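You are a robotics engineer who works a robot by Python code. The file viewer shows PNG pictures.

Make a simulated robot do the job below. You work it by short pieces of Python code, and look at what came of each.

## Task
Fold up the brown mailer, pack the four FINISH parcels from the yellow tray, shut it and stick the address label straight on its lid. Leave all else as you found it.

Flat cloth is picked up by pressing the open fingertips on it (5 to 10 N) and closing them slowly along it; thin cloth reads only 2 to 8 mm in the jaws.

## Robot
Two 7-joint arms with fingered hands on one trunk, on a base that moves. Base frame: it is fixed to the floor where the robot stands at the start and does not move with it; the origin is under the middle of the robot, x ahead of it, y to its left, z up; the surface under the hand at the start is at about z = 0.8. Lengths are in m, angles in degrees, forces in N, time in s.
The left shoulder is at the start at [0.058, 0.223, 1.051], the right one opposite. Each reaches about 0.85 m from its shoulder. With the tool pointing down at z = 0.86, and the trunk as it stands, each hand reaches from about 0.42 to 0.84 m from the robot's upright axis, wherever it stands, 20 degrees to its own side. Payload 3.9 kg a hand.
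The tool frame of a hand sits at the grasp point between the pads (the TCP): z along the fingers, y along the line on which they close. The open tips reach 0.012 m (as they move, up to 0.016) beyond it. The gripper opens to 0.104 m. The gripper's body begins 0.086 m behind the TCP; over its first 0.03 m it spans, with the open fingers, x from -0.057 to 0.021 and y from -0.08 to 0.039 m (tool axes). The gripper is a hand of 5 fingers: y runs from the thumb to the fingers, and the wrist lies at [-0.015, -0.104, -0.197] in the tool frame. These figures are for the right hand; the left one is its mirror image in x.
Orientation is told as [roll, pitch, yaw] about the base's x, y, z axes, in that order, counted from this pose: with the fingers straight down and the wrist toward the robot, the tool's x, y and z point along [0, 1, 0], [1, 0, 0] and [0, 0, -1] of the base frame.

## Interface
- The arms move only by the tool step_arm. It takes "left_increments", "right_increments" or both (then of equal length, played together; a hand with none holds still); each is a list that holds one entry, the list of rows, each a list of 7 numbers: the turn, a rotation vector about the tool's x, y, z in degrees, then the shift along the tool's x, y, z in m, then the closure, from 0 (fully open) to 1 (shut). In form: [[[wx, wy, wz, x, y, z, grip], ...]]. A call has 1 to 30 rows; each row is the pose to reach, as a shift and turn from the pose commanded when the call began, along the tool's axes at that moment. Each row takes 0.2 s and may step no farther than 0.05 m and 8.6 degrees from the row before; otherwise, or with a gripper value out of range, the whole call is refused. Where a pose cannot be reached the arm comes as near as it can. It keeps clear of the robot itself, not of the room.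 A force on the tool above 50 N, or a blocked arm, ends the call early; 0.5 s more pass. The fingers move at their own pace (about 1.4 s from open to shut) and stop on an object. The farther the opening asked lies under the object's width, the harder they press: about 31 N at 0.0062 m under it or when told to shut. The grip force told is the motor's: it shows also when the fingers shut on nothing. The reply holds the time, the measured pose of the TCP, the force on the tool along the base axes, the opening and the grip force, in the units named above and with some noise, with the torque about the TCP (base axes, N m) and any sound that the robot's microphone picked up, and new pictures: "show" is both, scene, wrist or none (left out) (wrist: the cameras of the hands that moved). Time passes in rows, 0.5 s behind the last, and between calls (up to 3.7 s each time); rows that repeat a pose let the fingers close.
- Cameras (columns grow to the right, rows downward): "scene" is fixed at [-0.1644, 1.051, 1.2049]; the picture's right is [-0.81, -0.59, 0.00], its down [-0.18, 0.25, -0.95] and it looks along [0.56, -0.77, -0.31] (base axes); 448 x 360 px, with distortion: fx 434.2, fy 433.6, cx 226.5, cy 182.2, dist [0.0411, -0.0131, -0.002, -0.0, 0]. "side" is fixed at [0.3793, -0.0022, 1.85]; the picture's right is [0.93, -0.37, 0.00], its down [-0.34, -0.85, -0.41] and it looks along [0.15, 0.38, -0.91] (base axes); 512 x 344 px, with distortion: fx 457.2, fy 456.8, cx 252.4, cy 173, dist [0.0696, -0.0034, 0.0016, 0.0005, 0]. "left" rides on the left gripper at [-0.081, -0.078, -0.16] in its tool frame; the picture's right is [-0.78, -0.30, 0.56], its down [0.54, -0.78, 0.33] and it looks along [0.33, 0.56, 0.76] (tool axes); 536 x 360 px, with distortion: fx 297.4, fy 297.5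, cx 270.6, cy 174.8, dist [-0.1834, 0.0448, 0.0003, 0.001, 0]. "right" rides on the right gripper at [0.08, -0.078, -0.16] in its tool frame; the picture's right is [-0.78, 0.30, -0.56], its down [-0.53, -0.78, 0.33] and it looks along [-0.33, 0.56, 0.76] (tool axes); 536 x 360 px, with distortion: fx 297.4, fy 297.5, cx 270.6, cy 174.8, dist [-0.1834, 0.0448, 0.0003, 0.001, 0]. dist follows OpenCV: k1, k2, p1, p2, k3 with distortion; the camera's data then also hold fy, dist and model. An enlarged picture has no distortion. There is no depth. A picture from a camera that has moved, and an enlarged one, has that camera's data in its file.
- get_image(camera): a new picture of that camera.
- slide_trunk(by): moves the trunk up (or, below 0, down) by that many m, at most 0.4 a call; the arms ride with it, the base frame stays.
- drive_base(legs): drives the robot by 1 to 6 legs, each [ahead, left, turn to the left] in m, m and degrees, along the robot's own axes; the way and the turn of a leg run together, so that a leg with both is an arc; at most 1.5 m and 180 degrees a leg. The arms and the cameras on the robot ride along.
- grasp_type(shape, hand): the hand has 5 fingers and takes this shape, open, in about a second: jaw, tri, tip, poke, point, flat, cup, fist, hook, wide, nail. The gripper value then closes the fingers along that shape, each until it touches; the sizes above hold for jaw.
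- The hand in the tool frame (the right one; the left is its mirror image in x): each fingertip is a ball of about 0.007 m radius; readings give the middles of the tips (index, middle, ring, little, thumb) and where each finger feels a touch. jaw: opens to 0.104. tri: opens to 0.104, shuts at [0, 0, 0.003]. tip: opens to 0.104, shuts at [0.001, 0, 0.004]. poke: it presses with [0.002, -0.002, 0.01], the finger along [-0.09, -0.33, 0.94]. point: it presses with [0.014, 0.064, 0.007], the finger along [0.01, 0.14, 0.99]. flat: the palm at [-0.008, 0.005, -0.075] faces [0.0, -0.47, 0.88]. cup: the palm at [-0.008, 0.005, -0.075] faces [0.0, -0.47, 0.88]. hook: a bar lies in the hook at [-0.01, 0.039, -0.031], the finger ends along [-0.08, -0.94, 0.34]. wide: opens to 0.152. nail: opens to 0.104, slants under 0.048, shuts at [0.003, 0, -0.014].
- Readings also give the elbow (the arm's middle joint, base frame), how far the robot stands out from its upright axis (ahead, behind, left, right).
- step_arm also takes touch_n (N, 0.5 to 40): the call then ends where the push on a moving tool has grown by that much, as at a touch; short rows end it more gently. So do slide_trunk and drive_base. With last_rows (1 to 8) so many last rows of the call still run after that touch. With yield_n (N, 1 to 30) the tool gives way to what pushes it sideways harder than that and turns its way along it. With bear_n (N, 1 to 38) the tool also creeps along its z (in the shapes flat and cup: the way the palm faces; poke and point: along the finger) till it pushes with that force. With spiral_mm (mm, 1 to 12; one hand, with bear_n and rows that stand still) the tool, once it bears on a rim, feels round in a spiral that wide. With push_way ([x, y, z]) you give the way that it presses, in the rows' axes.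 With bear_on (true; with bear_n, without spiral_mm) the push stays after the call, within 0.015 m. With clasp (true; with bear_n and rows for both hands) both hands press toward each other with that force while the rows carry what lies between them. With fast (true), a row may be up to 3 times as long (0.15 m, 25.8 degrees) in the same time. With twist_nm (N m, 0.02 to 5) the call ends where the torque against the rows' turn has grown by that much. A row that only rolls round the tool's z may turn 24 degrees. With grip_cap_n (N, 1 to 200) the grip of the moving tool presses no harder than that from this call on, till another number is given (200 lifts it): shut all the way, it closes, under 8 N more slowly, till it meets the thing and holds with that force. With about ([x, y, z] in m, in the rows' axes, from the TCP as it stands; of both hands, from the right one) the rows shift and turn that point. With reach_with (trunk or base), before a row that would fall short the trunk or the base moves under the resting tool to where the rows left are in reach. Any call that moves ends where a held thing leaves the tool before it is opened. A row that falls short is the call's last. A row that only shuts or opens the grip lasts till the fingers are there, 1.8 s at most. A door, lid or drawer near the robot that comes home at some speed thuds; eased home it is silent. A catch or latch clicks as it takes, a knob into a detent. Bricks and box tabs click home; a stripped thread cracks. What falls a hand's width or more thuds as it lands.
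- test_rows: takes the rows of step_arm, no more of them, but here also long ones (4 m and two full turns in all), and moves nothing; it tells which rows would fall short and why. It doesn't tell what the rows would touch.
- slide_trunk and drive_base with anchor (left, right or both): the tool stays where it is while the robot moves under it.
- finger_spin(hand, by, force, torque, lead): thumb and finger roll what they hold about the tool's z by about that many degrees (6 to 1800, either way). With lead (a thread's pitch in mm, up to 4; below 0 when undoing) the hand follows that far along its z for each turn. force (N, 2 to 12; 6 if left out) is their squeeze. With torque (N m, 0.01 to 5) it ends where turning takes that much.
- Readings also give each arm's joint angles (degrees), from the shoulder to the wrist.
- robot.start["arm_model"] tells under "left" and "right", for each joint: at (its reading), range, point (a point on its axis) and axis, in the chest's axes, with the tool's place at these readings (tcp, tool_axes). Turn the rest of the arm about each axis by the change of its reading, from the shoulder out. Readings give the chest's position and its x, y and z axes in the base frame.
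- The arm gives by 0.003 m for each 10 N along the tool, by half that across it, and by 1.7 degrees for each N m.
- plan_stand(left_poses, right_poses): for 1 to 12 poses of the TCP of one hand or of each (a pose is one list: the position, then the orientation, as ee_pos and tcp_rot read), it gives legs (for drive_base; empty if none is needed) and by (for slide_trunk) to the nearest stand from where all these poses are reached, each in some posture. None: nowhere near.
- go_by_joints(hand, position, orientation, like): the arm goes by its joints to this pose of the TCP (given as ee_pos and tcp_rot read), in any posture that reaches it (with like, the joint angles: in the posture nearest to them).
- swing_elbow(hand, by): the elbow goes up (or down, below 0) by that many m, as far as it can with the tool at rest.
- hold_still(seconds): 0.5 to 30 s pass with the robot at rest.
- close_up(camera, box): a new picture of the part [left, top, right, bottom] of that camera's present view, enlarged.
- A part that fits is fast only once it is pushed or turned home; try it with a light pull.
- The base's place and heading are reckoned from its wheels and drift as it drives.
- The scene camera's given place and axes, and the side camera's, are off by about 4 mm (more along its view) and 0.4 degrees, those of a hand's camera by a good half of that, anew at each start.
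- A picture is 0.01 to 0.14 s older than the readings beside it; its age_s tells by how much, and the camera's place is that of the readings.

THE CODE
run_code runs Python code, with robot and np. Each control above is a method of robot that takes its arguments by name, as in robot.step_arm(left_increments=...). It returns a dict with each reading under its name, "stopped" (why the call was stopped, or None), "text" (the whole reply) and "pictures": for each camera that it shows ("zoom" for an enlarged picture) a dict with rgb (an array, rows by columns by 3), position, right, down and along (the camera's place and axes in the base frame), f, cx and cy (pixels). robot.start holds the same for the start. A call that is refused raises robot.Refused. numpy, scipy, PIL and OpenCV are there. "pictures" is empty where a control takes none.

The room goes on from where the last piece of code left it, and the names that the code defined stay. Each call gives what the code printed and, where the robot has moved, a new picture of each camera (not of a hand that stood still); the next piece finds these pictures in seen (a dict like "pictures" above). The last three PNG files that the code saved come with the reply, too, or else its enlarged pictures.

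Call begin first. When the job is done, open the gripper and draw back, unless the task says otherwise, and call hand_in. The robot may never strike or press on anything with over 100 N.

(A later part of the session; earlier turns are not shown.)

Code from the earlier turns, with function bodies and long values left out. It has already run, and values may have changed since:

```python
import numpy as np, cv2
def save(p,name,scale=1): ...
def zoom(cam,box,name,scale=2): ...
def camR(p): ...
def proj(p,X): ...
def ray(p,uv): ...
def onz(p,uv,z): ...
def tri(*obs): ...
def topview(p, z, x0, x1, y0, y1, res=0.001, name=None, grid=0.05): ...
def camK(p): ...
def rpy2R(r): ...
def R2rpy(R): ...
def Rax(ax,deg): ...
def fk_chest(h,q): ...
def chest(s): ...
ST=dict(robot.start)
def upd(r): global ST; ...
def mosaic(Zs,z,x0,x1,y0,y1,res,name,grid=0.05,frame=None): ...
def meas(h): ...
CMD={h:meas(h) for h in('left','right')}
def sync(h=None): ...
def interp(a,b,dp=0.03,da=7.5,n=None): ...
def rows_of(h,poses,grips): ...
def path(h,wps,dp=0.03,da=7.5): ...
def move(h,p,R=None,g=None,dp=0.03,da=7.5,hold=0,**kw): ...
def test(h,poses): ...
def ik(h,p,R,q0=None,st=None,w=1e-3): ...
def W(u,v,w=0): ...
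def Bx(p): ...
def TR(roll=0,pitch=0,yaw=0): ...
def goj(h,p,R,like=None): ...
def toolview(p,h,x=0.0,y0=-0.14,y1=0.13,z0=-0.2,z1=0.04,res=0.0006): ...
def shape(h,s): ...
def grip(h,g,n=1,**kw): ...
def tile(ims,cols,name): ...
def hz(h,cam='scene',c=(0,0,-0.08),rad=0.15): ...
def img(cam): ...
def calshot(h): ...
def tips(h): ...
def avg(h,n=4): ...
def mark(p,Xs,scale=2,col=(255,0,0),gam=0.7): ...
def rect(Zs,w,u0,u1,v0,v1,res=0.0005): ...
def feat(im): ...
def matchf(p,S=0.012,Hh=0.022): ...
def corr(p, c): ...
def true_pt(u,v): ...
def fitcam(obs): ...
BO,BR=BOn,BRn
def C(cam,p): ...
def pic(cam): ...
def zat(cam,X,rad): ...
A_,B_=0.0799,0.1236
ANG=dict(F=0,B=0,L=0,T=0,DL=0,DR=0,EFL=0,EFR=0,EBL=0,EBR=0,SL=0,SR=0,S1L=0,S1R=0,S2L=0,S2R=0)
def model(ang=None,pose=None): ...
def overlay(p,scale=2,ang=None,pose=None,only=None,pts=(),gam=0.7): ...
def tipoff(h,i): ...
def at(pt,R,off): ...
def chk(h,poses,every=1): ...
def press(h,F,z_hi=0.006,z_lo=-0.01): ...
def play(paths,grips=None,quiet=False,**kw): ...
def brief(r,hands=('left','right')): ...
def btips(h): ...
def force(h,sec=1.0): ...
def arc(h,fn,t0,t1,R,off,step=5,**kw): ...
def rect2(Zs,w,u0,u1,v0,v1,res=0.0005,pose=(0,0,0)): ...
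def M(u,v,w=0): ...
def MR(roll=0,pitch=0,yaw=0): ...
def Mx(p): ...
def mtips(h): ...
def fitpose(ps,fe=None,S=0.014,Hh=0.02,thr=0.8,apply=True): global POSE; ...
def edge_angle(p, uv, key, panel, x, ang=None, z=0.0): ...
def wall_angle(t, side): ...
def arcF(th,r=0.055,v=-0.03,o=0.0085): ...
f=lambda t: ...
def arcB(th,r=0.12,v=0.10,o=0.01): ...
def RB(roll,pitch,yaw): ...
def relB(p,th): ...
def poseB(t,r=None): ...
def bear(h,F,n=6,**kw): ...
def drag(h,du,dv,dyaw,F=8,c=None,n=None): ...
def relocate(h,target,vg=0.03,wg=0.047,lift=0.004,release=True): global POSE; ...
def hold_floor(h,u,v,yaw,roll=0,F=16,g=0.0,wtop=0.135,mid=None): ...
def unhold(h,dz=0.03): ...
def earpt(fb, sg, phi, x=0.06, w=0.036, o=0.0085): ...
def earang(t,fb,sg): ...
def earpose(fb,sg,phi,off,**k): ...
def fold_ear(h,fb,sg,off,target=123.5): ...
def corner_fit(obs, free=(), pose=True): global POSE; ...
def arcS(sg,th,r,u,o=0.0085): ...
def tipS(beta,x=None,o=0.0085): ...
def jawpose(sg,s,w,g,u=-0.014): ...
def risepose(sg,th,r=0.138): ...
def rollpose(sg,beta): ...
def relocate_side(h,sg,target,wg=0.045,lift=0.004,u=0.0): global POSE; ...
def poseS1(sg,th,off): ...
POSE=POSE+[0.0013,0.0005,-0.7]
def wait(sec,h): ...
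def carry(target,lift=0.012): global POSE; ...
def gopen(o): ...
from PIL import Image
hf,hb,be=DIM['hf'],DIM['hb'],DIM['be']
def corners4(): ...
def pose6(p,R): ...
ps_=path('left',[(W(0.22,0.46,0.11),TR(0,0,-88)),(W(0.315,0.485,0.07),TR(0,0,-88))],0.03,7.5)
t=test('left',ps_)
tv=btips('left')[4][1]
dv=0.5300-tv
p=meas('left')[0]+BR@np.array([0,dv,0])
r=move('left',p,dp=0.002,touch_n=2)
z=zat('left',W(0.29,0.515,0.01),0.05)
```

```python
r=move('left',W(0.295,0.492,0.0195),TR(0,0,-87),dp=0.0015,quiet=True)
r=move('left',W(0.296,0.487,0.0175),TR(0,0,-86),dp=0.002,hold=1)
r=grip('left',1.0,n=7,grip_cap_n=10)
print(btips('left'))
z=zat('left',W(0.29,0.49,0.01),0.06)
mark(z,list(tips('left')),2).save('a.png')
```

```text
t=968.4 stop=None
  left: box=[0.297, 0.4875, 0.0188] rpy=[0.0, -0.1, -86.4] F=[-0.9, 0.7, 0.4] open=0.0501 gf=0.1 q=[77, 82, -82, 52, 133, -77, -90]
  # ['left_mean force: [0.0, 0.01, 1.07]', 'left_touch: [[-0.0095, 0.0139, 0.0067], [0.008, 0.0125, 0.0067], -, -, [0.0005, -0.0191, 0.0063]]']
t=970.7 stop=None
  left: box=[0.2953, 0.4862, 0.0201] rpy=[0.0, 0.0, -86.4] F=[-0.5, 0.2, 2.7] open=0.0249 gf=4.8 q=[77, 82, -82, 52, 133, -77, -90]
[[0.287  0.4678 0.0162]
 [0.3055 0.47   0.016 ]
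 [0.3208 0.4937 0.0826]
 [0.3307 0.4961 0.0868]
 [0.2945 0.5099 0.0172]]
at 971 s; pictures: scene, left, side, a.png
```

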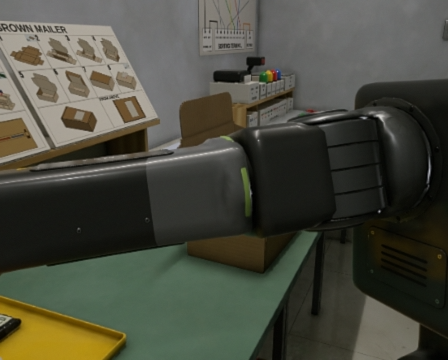

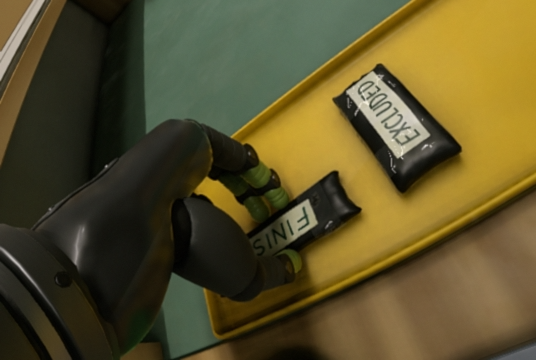

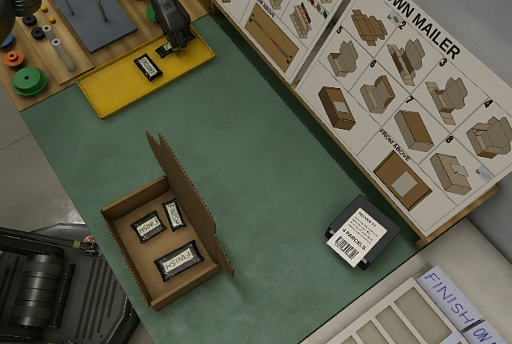

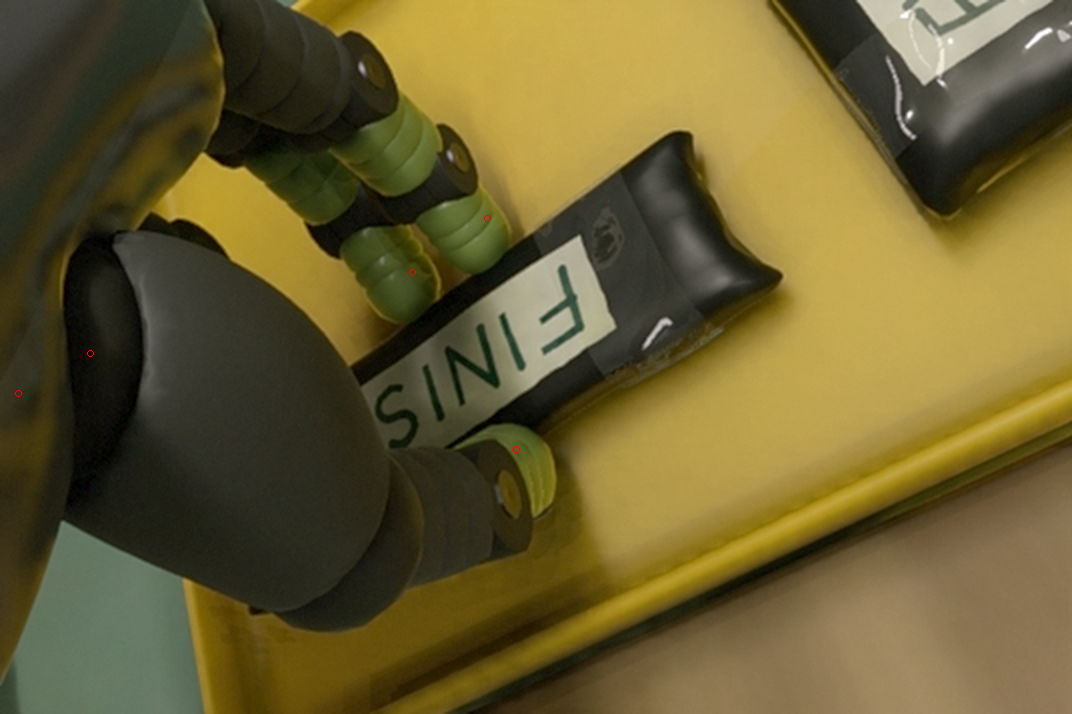

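```python
r=move('left',CMD['left'][0],g=gopen(0.04),hold=4,quiet=True)
sync('left'); print(Bx(CMD['left'][0]))
p=CMD['left'][0].copy(); p[2]=0.8+0.0150
r=move('left',p,dp=0.001,touch_n=2.5)
print(btips('left'))
r=grip('left',1.0,n=7,grip_cap_n=10)
print(btips('left'))
```

```text
[0.29573052 0.48709229 0.0179    ]
  # ['left_touch: [[-0.0122, 0.0279, 0.0126], -, -, -, -]']
t=973.7 stop=None
  left: box=[0.2959, 0.4879, 0.0168] rpy=[0.0, -0.1, -86.4] F=[0.3, 0.8, 2.0] open=0.0401 gf=0.0 q=[76, 82, -82, 51, 133, -76, -90]
[[0.289  0.4601 0.0128]
 [0.3064 0.4618 0.0134]
 [0.3206 0.496  0.0724]
 [0.3308 0.498  0.0789]
 [0.2938 0.5161 0.0138]]
  # ['left_mean force: [-0.07, 0.16, 2.24]', 'left_touch: [[-0.0093, 0.0157, 0.0035], [0.0078, 0.0154, 0.0037], -, -, [-0.0001, -0.018, 0.0051]]']
t=975.5 stop=None
  left: box=[0.2959, 0.4876, 0.0166] rpy=[0.0, 0.0, -86.4] F=[0.5, 0.4, 2.0] open=0.0284 gf=9.8 q=[76, 82, -82, 52, 133, -76, -90]
[[0.2886 0.4665 0.013 ]
 [0.3049 0.4681 0.0135]
 [0.3206 0.4965 0.0784]
 [0.3315 0.4972 0.0836]
 [0.2947 0.5092 0.013 ]]
at 976 s; pictures: scene, left, side
```

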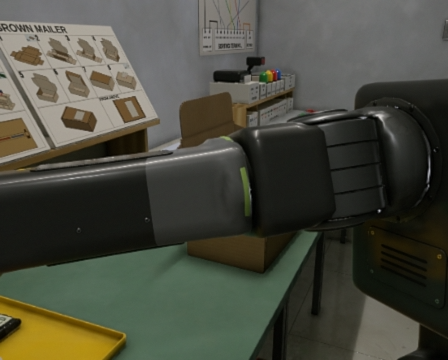

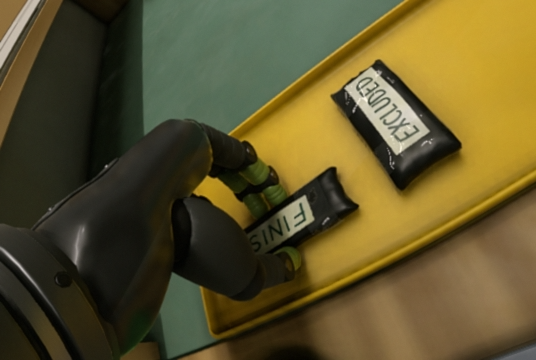

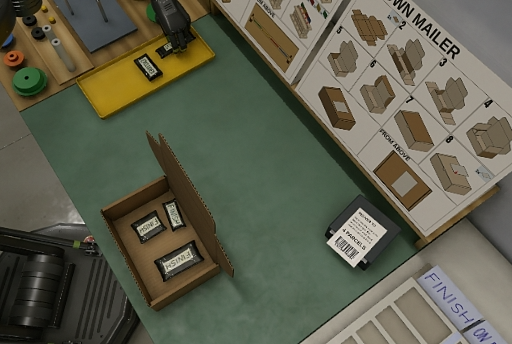

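```python
r=move('left',W(0.296,0.4876,0.05),dp=0.008)
ps_=path('left',[(W(0.24,0.46,0.12),TR(0,0,-86)),(W(0.07,0.38,0.15),TR(0,0,-85))],0.025,7.5)
t=test('left',ps_); print(t[:100])
r=play({'left':ps_},{'left':1.0})
r=robot.drive_base(legs=[[0,0,36],[-0.01,-0.12,0]],anchor='left'); upd(r); print(r['stopped'], r['robot x, y, heading'], r['left_opening'])
r=robot.slide_trunk(by=0.09,anchor='left'); upd(r); print(r['stopped'])
sync()
print(Bx(CMD['left'][0]),Bx(CMD['right'][0]))
wps=[(M(-0.03,0.2,0.15),MR(0,0,-88)),(M(-0.02,-0.03,0.135),MR(0,0,-88))]
ps_=path('left',wps,0.03,7.5)
ps2=ps_+[(M(0.005,-0.005,w),MR(0,0,-88)) for w in (0.1,0.06,0.018)]
t=test('left',ps2); print(t[:200])
if t.startswith('every'):
    r=play({'left':ps_},{'left':1.0})
    sync('left')
    pl=pic('left')
    overlay(pl,2).save('a.png')
```

```text
# ['left_touch: [[-0.0091, 0.0154, 0.0041], [0.009, 0.0153, 0.0043], -, -, [-0.0001, -0.0172, 0.003]]']
t=976.9 stop=None
  left: box=[0.2973, 0.4877, 0.0512] rpy=[0.0, -0.1, -86.4] F=[-0.5, 0.3, 0.2] open=0.0275 gf=10.1 q=[80, 84, -79, 53, 129, -80, -86]
every row is in reach
left fingertips at the last pose, as now bent (base frame): [[0.295, 0.704, 0.
  # ['left_touch: [[-0.0079, 0.0155, 0.0046], [0.0095, 0.0148, 0.0052], -, -, [0.0014, -0.0169, 0.0043]]']
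t=979.8 stop=None
  left: box=[0.069, 0.3787, 0.1501] rpy=[0.1, 0.0, -85.0] F=[0.3, -0.2, -0.3] open=0.0272 gf=9.8 q=[88, 114, -72, 124, 122, -67, -42]
None [-0.1328, 0.3838, 9.6] 0.0274
None
[0.07051737 0.38508131 0.1494    ] [-0.07028909 -0.38369801  0.2976    ]
every row is in reach
left fingertips at the last pose, as now bent (base frame): [[0.295, 0.318, 0.816], [0.311, 0.322, 0.817], [0.323, 0.348, 0.886], [0.334, 0.351, 0.89], [0.294, 0.362, 0.817]]
  # ['left_touch: [[-0.009, 0.0146, 0.0051], [0.0091, 0.0135, 0.0044], -, -, [0.0016, -0.018, 0.0045]]']
t=994.6 stop=None
  left: box=[-0.0082, -0.0273, 0.1371] rpy=[-0.1, -0.1, -86.8] F=[0.0, 0.1, 0.4] open=0.0274 gf=9.6 q=[78, 11, -82, 93, 82, -59, -9]
at 995 s; pictures: scene, right, left, side, a.png
```

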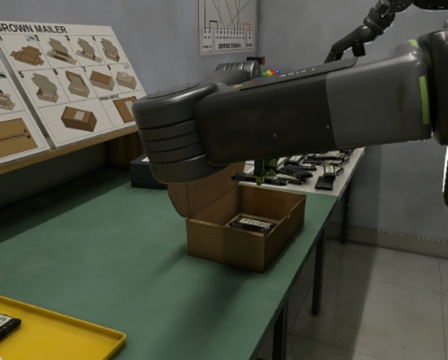

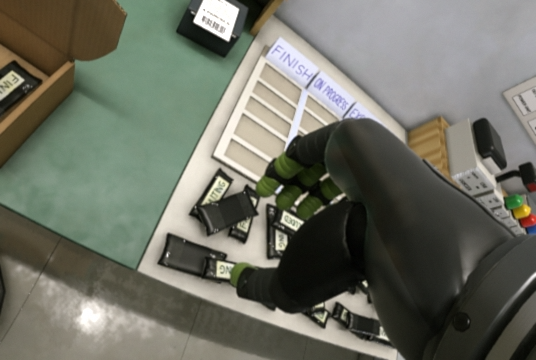

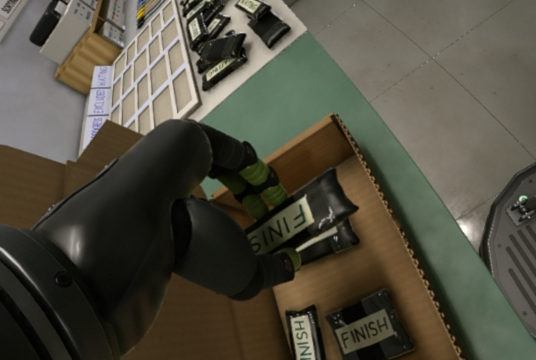

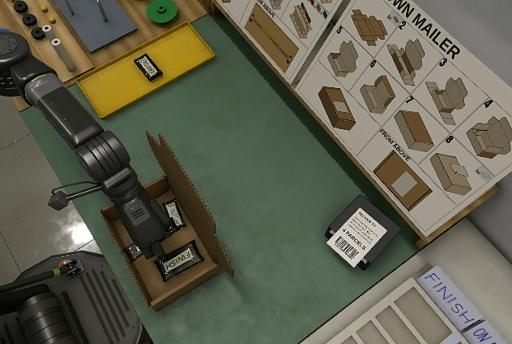

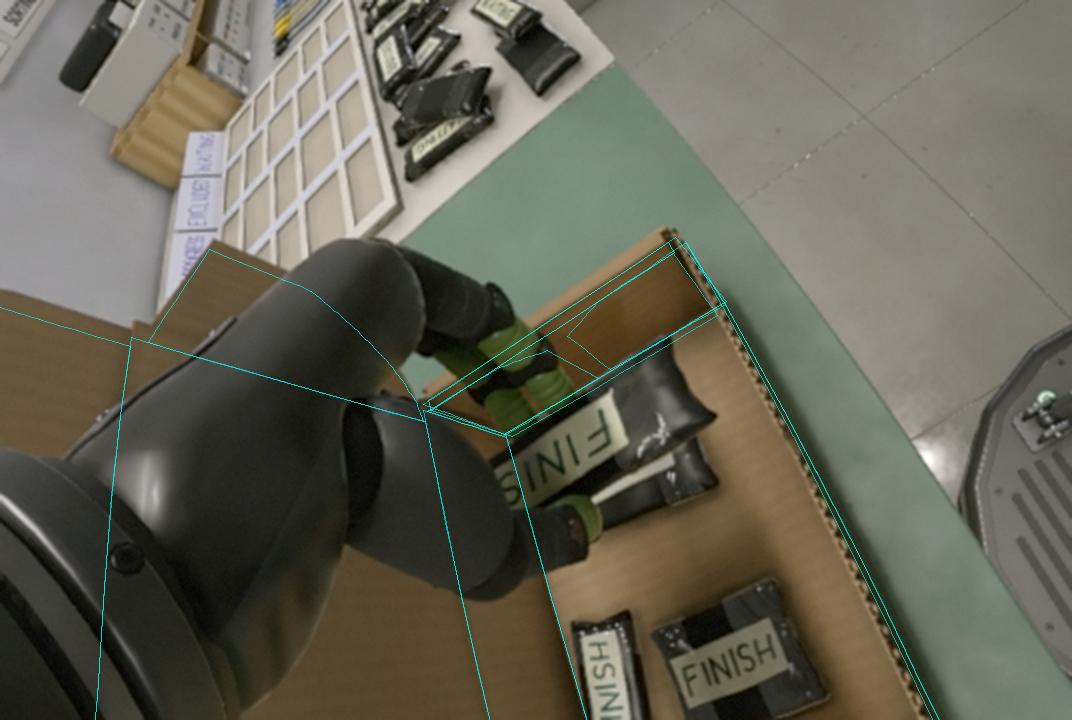

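```python
def Mframe():
    o=M(0,0,0); return (o,np.array([M(1,0,0)-o,M(0,1,0)-o,M(0,0,1)-o]).T)
mosaic([pl],0.011,-0.10,0.10,-0.13,0.13,0.0004,'a.png',frame=Mframe())
wz=Bx(CMD['left'][0])[2]-0.006
mosaic([pl],wz,-0.10,0.10,-0.13,0.13,0.0004,'b.png',frame=Mframe())
print(Mx(CMD['left'][0]))
mosaic([zat('side',M(0,0,0.08),0.2)],0.011,-0.10,0.10,-0.13,0.13,0.0004,'c.png',frame=Mframe())
tile([Image.open(f).copy() for f in ('a.png','b.png')],2,'a.png')
```

```text
[-0.02127916 -0.02837469  0.1371    ]
at 995 s; pictures: b.png, c.png, a.png
```

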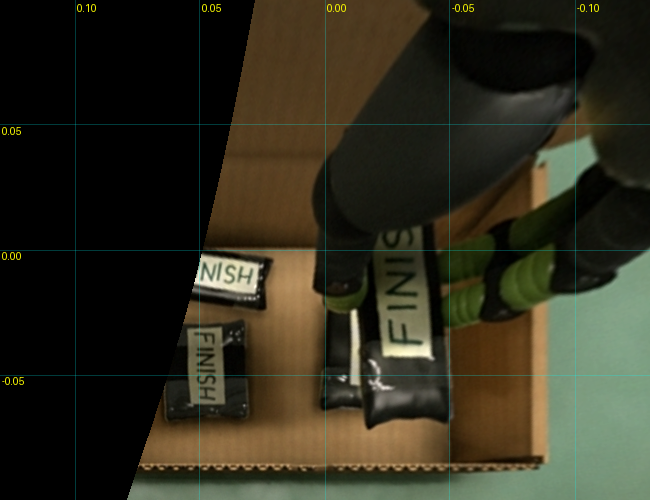

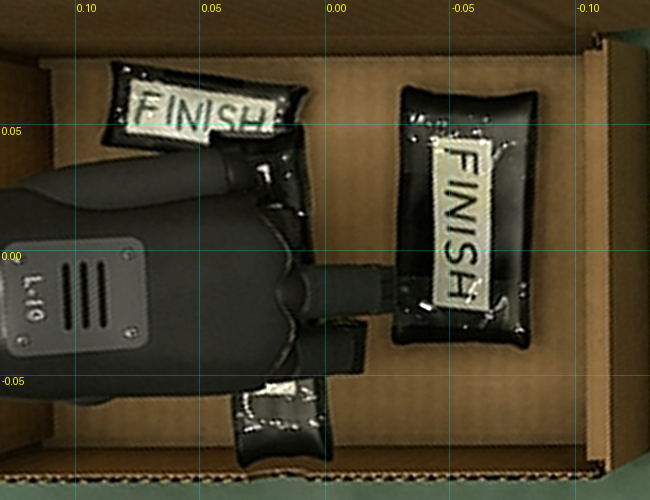

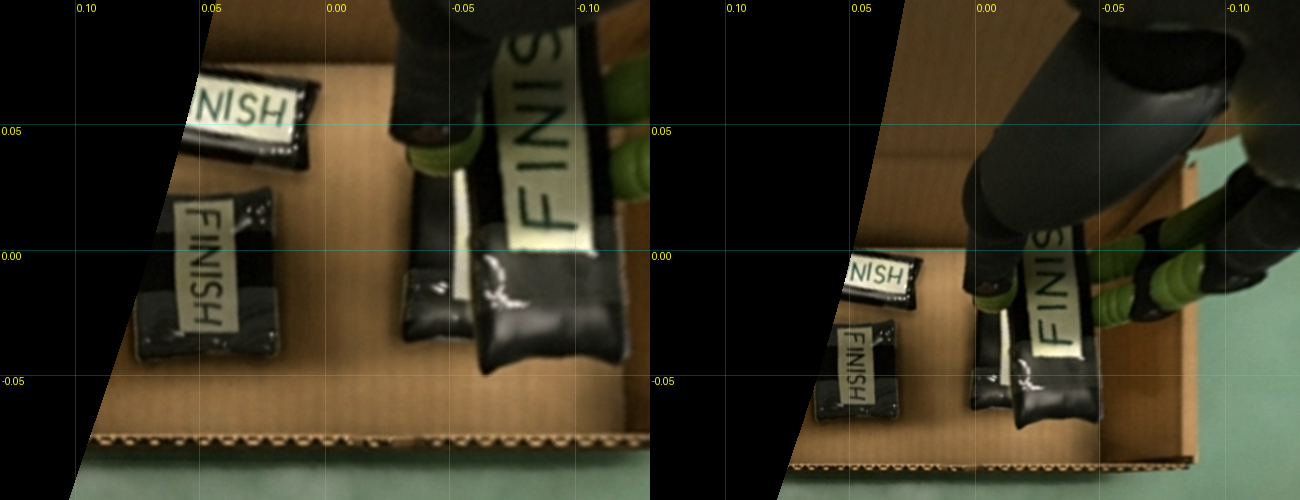

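```python
r=move('left',M(0.001,-0.004,0.10),MR(0,0,-95),dp=0.015)
sync('left')
r=move('left',M(0.002,-0.004,0.04),MR(0,0,-95),dp=0.005,touch_n=2.5)
r=move('left',M(0.002,-0.004,0.0175),MR(0,0,-95),dp=0.002,touch_n=2)
print(mtips('left'))
r=move('left',CMD['left'][0]+[0,0,0.001],g=gopen(0.036),hold=5)
print(mtips('left'))
r=move('left',M(0.0,-0.004,0.06),dp=0.01)
r=move('left',M(-0.02,0.0,0.15),dp=0.02)
r=move('left',M(-0.03,0.2,0.17),MR(0,0,-70),dp=0.03)
z=zat('side',M(0,0,0.06),0.16)
Image.fromarray(z['rgb']).resize((1024,692)).save('a.png')
```

```text
# ['left_touch: [[-0.0087, 0.0146, 0.0037], [0.0092, 0.0138, 0.0046], -, -, [0.0007, -0.0182, 0.0032]]']
t=995.9 stop=None
  left: box=[0.0148, -0.0025, 0.0982] rpy=[-0.1, 0.1, -94.0] F=[0.1, -0.4, 0.4] open=0.0274 gf=10.5 q=[74, 13, -82, 86, 89, -59, -28]
  # ['left_touch: [[-0.0085, 0.0154, 0.0035], [0.0085, 0.0144, 0.0036], -, -, [0.0008, -0.0178, 0.0038]]']
t=998.8 stop=None
  left: box=[0.0136, -0.0037, 0.041] rpy=[-0.1, 0.1, -93.9] F=[-0.1, 0.2, 0.2] open=0.0274 gf=10.1 q=[69, 12, -84, 82, 86, -55, -32]
  # ['left_touch: [[-0.0086, 0.0147, 0.0035], [0.0077, 0.0136, 0.0042], -, -, [0.0, -0.0179, 0.0044]]']
t=1001.8 stop=stopped in row 12 (left hand): the force on the tool changed by as muc
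  left: box=[0.0134, -0.0033, 0.0225] rpy=[-0.1, 0.1, -94.0] F=[-0.8, 0.4, 0.0] open=0.0273 gf=10.5 q=[68, 11, -86, 81, 86, -53, -33]
[[-0.0096 -0.0245  0.0189]
 [ 0.0081 -0.0243  0.0197]
 [ 0.0259 -0.0036  0.0888]
 [ 0.0376 -0.0033  0.092 ]
 [ 0.003   0.0184  0.0196]]
  # ['left_mean force: [0.21, -0.26, -0.1]']
t=1004.1 stop=None
  left: box=[0.0145, -0.0041, 0.023] rpy=[-0.1, 0.1, -94.0] F=[-0.1, -0.3, -0.6] open=0.0359 gf=0.1 q=[68, 11, -86, 80, 86, -53, -33]
[[-0.009  -0.0295  0.0192]
 [ 0.0077 -0.032   0.0198]
 [ 0.0276 -0.0011  0.0795]
 [ 0.0394 -0.0008  0.0865]
 [ 0.0037  0.0202  0.0194]]
t=1005.3 stop=None
  left: box=[0.0129, -0.0037, 0.0588] rpy=[-0.1, 0.1, -93.9] F=[0.5, -0.4, -0.2] open=0.0363 gf=0.0 q=[71, 12, -84, 84, 87, -56, -30]
t=1006.8 stop=None
  left: box=[-0.0061, 0.0015, 0.149] rpy=[0.0, 0.1, -93.9] F=[0.6, 0.4, 0.1] open=0.0363 gf=0.0 q=[79, 15, -80, 94, 90, -62, -20]
t=1008.7 stop=None
  left: box=[-0.0225, 0.2014, 0.1681] rpy=[0.2, -0.2, -68.9] F=[0.7, -0.5, 0.1] open=0.0363 gf=0.1 q=[76, 52, -76, 121, 84, -60, -3]
at 1009 s; pictures: scene, left, side, a.png
```

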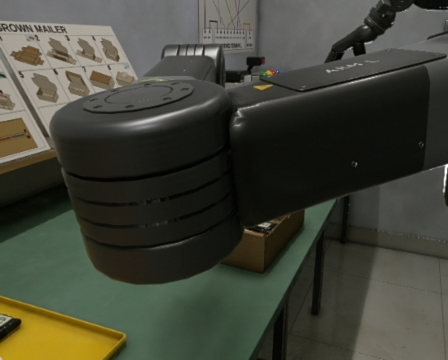

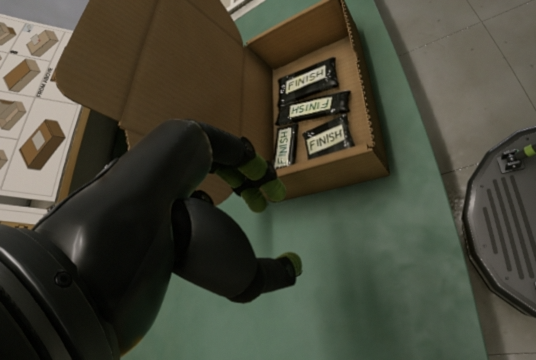

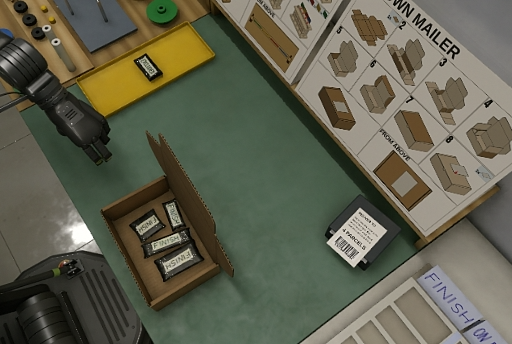

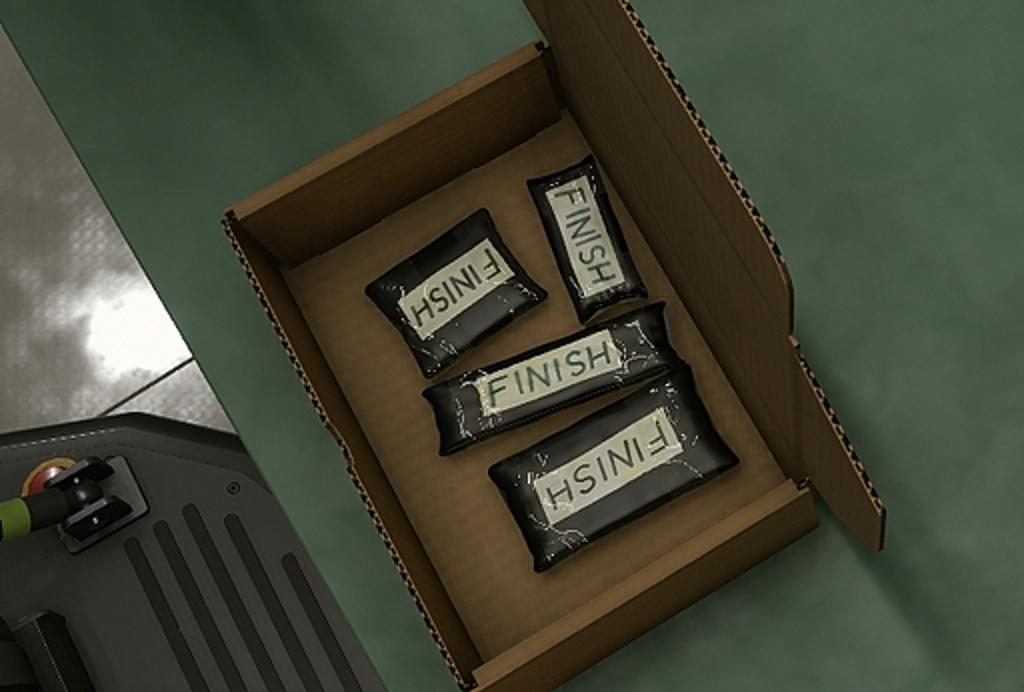

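```python
ims=[]
for box in ([318,38,366,80],[355,72,403,116],[388,105,440,155],[425,145,495,200],[312,82,366,132],[368,128,440,215]):
    q=robot.close_up(camera='side',box=box)
    ims.append(Image.fromarray(q['pictures']['zoom']['rgb']).resize((512,400)))
tile(ims,3,'a.png')
zs=corners4()
tile([overlay(z_,1) for z_ in zs],2,'b.png')
```

```text
at 1009 s; pictures: a.png, b.png
```

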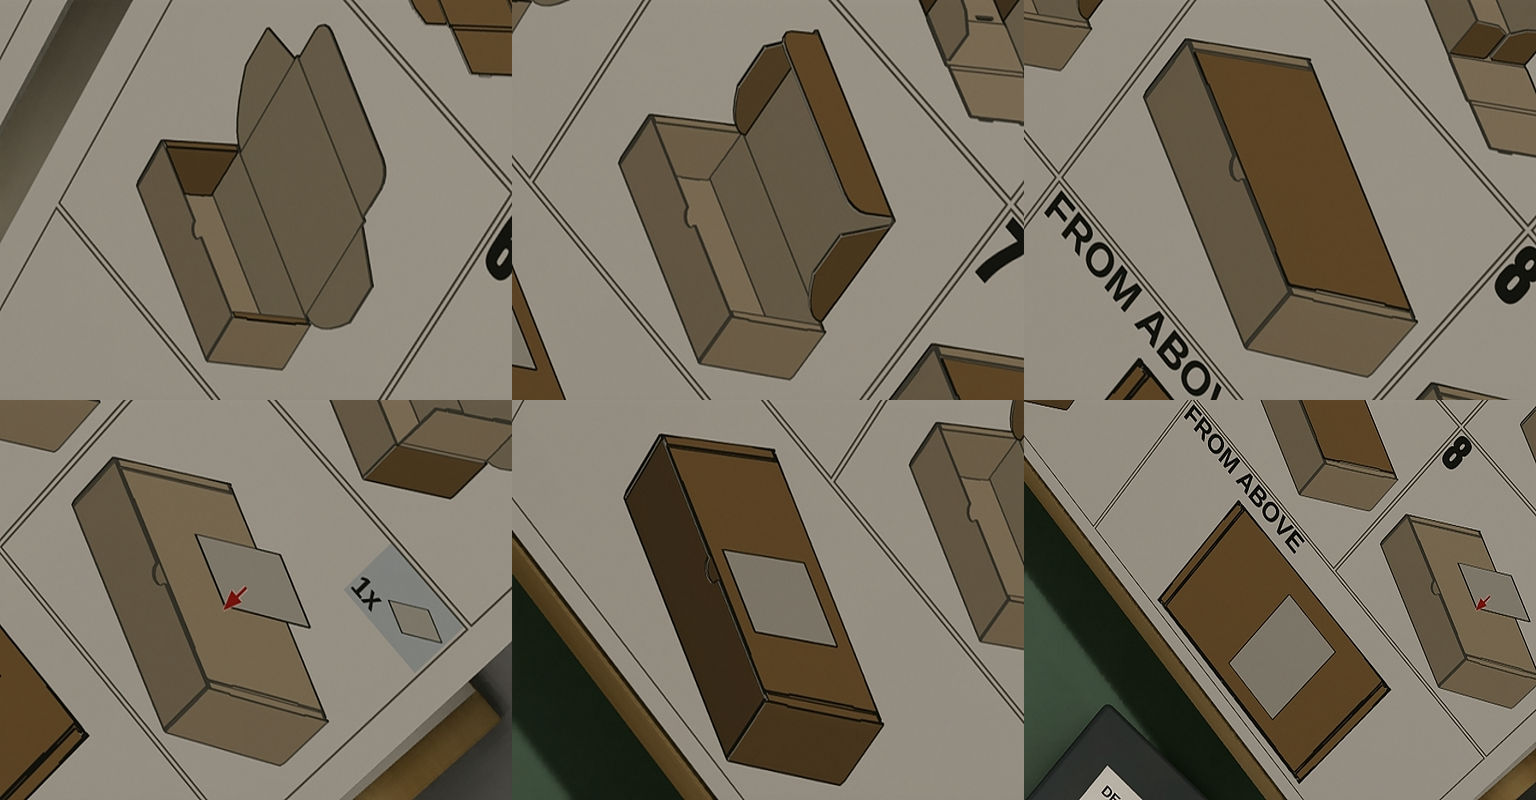

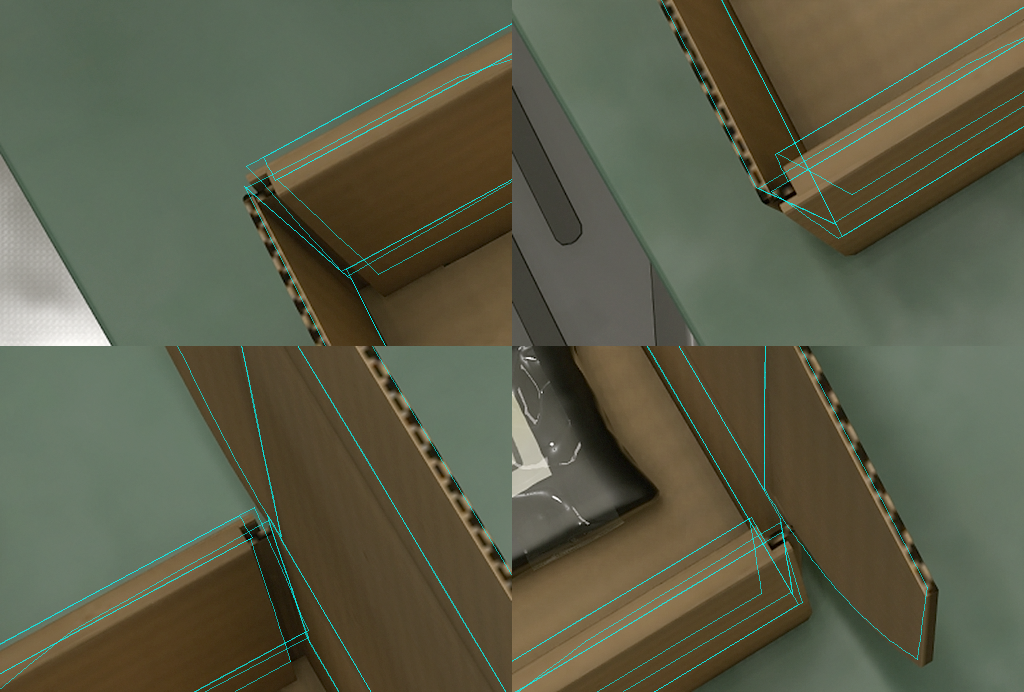

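```python
corner_fit([(zs[0],'F',(hf,-be,0),(247,197)),(zs[1],'F',(hf,be,0),(763-512,201)),(zs[2],'B',(hb,be,0),(268,528-346)),(zs[3],'B',(hb,-be,0),(791-512,533-346))])
print(POSE)
r=robot.drive_base(legs=[[-0.065,-0.10,-1.5]]); upd(r); print(r['stopped'], r['robot x, y, heading'])
sync()
x,y,hd=r['robot x, y, heading']; print(Bx(np.array([x,y,0.8])))
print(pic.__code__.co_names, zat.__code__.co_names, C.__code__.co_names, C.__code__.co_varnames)
m=model(ANG,POSE)
print(type(m)); 
for k in m: 
    if k in('DL','T','L','F'): print(k, m[k])
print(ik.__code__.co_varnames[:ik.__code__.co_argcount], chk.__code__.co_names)
```

```text
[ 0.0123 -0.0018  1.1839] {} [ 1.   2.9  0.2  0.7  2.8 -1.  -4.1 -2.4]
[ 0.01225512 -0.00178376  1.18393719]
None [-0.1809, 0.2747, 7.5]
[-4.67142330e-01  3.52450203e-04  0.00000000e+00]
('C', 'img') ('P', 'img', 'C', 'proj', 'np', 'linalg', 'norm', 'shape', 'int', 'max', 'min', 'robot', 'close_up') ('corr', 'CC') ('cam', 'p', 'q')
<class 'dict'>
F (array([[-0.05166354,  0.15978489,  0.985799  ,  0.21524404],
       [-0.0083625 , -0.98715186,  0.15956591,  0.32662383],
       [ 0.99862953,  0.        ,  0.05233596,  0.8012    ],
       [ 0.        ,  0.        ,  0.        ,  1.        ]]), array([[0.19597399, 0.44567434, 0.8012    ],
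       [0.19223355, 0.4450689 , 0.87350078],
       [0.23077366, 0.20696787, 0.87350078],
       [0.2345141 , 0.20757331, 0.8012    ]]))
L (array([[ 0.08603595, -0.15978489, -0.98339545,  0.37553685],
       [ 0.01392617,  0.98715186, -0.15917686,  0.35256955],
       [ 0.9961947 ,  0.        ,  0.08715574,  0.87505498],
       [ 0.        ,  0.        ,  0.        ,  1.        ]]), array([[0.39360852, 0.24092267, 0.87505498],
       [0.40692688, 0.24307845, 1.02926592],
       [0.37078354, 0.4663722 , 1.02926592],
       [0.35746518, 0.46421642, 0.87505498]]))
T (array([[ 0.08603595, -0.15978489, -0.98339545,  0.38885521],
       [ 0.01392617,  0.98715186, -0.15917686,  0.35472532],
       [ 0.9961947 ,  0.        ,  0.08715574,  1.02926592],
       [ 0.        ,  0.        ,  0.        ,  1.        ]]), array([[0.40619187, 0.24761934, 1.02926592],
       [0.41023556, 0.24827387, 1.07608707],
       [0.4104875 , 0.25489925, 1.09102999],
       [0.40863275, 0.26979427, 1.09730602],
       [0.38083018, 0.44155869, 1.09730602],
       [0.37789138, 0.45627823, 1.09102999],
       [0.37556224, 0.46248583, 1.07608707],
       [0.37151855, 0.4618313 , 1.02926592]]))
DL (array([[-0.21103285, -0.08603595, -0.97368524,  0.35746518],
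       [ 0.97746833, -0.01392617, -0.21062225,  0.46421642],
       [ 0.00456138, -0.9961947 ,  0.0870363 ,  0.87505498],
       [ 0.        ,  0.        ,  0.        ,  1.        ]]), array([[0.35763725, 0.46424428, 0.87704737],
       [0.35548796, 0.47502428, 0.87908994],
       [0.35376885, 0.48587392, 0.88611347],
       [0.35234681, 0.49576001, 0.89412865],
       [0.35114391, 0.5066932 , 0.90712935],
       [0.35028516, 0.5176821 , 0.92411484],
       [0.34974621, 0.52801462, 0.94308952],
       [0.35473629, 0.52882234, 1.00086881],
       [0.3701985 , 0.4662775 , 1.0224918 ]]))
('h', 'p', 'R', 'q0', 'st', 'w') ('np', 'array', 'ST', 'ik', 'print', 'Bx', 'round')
at 1010 s; pictures: scene, right, left, side
```

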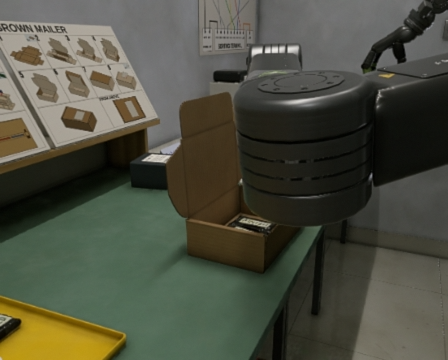

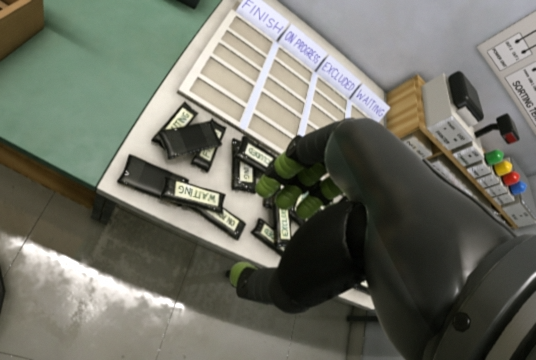

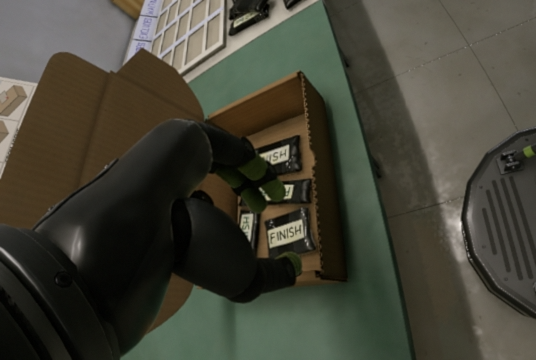

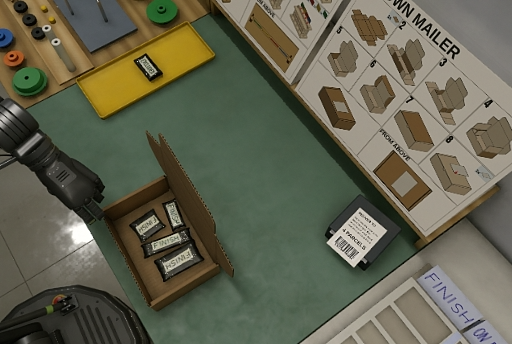

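```python
r=move('left',M(-0.06,0.16,0.20),MR(0,0,-60),quiet=True)
sync('left')
pts=[M(-A_,be,hf),M(-A_,-be,hf),M(A_,-be,hb)]
pl=pic('left')
overlay(pl,2).save('a.png')
zl=[zat('left',p,0.03) for p in pts]
tile([overlay(z_,1) for z_ in zl],2,'b.png')
print([z_['rgb'].shape for z_ in zl])
```

```text
[(357, 536, 3), (357, 536, 3), (357, 536, 3)]
at 1012 s; pictures: scene, left, side, a.png, b.png
```

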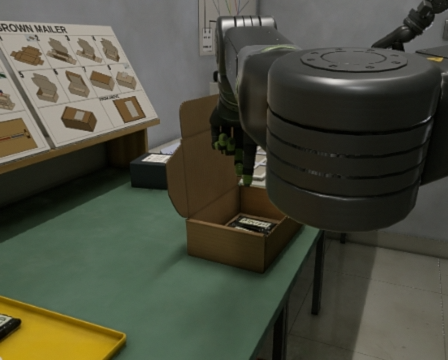

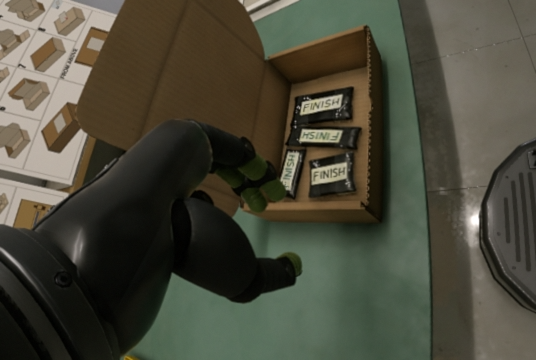

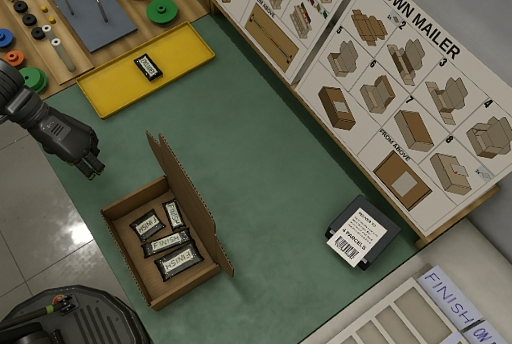

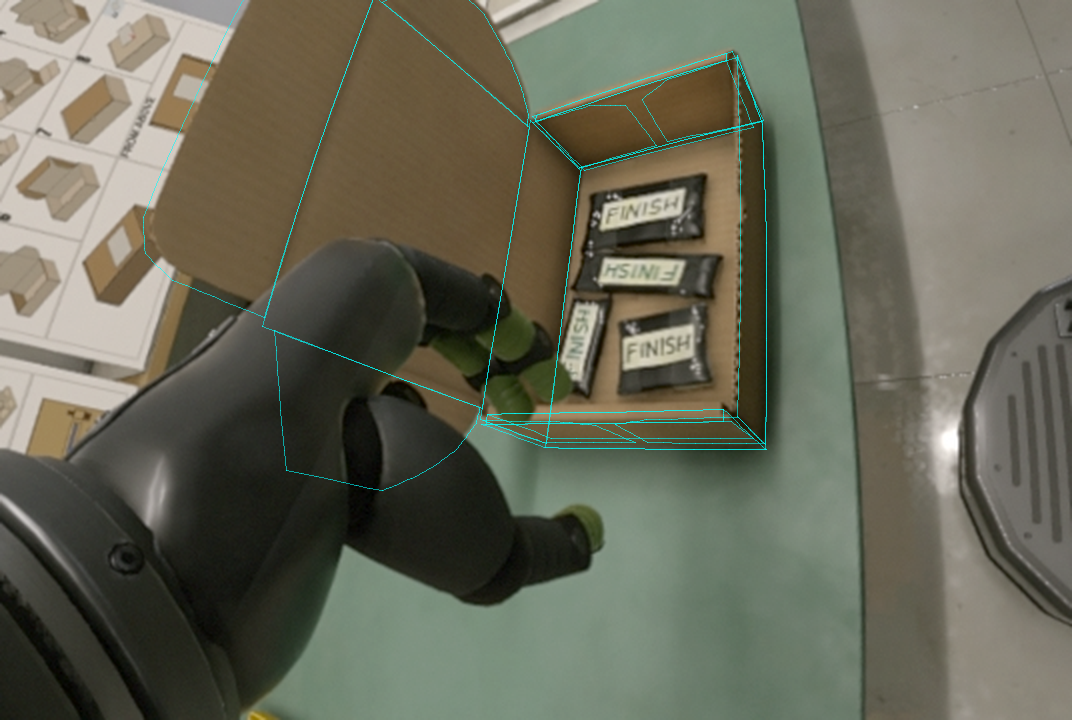

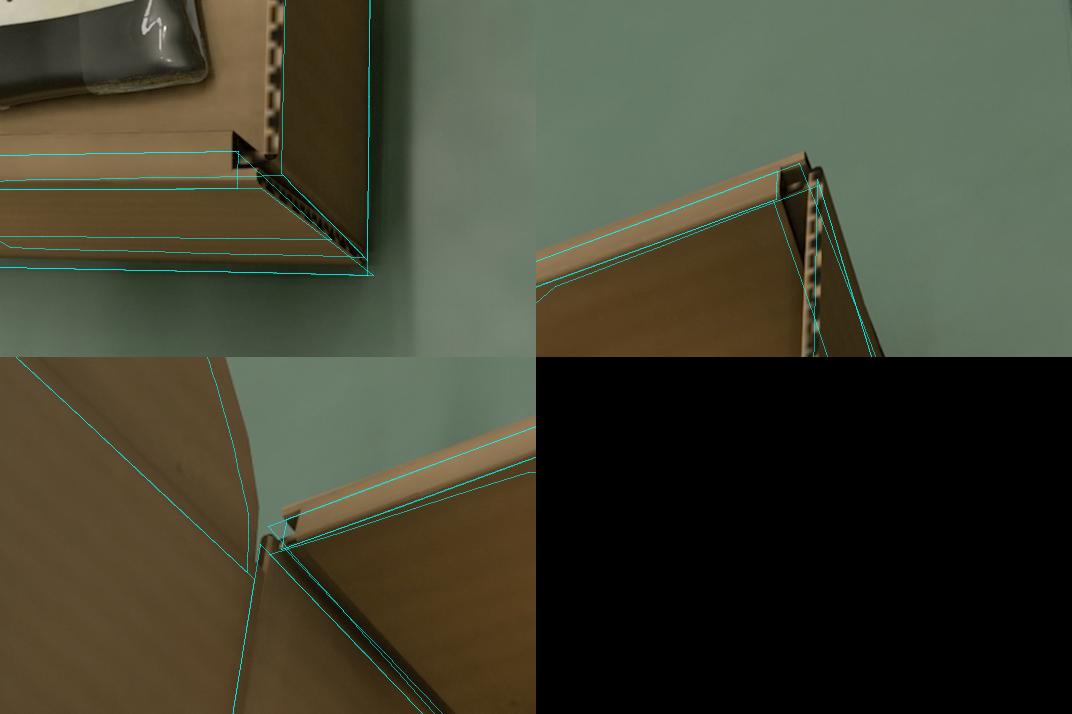

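```python
POSE_s=POSE.copy()
corner_fit([(zl[0],'F',(hf,-be,0),(272,157)),(zl[1],'F',(hf,be,0),(280,172)),(zl[2],'B',(hb,-be,0),(268,181))])
POSE_w=POSE.copy(); print(POSE_s,POSE_w)
C0=C
ODO=np.eye(4)
def C(cam,p):
    q=dict(C0(cam,p))
    if cam in('side','scene'):
        q['position']=ODO[:3,:3]@np.array(q['position'])+ODO[:3,3]
        for k in('right','down','along'): q[k]=ODO[:3,:3]@np.array(q[k])
    return q
ODO[:3,3]=BR@np.array([POSE_w[0]-POSE_s[0],POSE_w[1]-POSE_s[1],0])
POSE[2]=POSE_s[2]
z=zat('side',M(0,0,0.1),0.25); print(z.keys())
overlay(z,2,pts=list(tips('left'))).save('a.png')
z2=zat('scene',M(0.05,0,0.15),0.2); overlay(z2,2,pts=list(tips('left'))).save('b.png')
```

```text
[ 0.013  -0.0042  0.9643] {} [ 2.6  4.7  0.4 -1.2 -6.4 -5.8]
[ 0.01225512 -0.00178376  1.18393719] [ 0.01301828 -0.00420297  0.96425117]
dict_keys(['position', 'right', 'down', 'along', 'f', 'cx', 'cy', 'age_s', 'rgb', 'cam'])
at 1012 s; pictures: a.png, b.png
```

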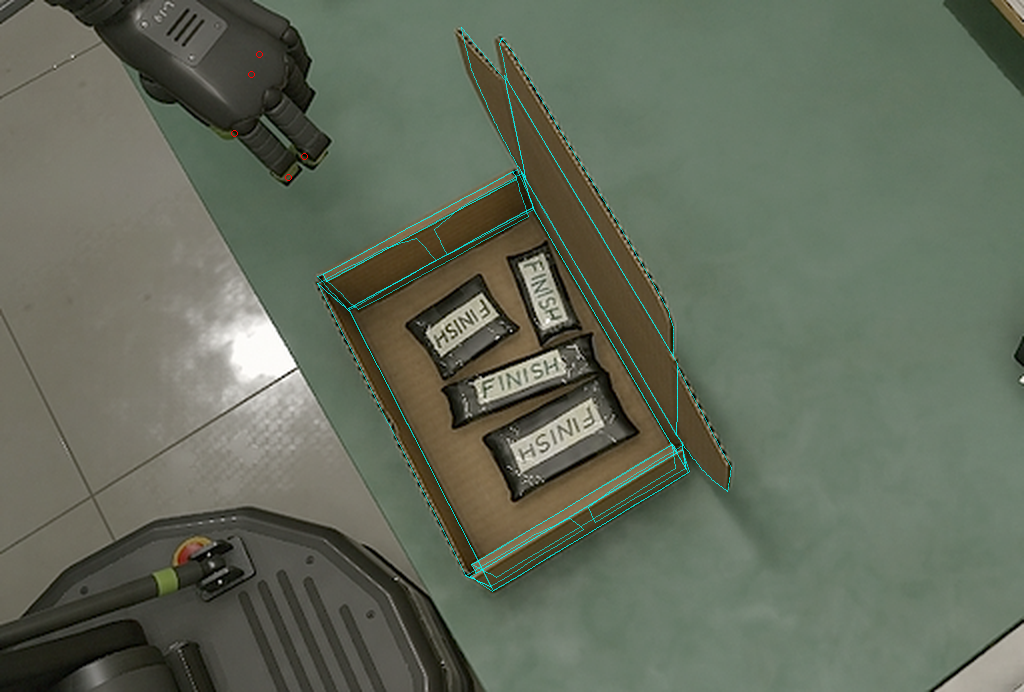

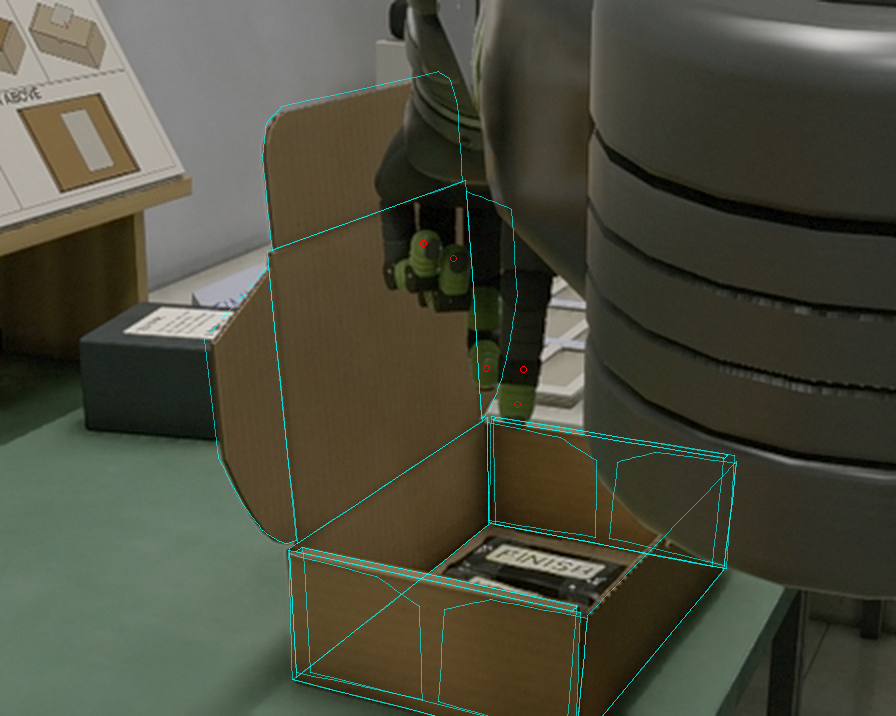

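```python
r=move('left',M(-0.10,0.27,0.22),MR(0,0,-40),quiet=True)
shape('left','flat'); shape('right','flat')
print(ST['left_fingertips'],ST['right_fingertips'])
fT=np.array([0,0.883,0.469]); nT=np.array([0,-0.469,0.883])
for h in('left','right'):
    t=np.array(ST[h+'_fingertips']); print(h,np.round(np.c_[t[:,0],t@fT,t@nT],4))
def Mv(u,v,w): return M(u,v,w)-M(0,0,0)
def Rflat(f,n):
    f=np.array(f,float); n=np.array(n,float); f/=np.linalg.norm(f); n=n-f*(n@f); n/=np.linalg.norm(n)
    Wm=np.array([np.cross(f,n),f,n]).T; Tm=np.array([np.cross(fT,nT),fT,nT]).T
    Tm=Tm/np.linalg.norm(Tm,axis=0)
    return Wm@Tm.T
HB=np.array([A_+hb*np.cos(np.radians(88)),0.0012+hb])
def lidpt(Lw,s,T=0,d=0):
    a=np.radians(Lw); b=np.radians(Lw+T)
    return HB+s*np.array([-np.sin(a),np.cos(a)])+d*np.array([-np.sin(b),np.cos(b)])
print(lidpt(-5,0.1548,0,0.0683))
```

```text
[[-0.0107, 0.0928, -0.0215], [0.0101, 0.1063, -0.0195], [0.0329, 0.0977, -0.0237], [0.0548, 0.0754, -0.036], [-0.0403, 0.0565, -0.0469]] [[0.0108, 0.0909, -0.0192], [-0.0112, 0.0992, -0.0116], [-0.0313, 0.0911, -0.0172], [-0.054, 0.0699, -0.0314], [0.0464, 0.053, -0.0455]]
left [[-0.0107  0.0719 -0.0625]
 [ 0.0101  0.0847 -0.0671]
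 [ 0.0329  0.0752 -0.0667]
 [ 0.0548  0.0497 -0.0672]
 [-0.0403  0.0279 -0.0679]]
right [[ 0.0108  0.0713 -0.0596]
 [-0.0112  0.0822 -0.0568]
 [-0.0313  0.0724 -0.0579]
 [-0.054   0.047  -0.0605]
 [ 0.0464  0.0255 -0.065 ]]
[0.10192352 0.29735104]
at 1015 s; pictures: scene, right, left, side
```

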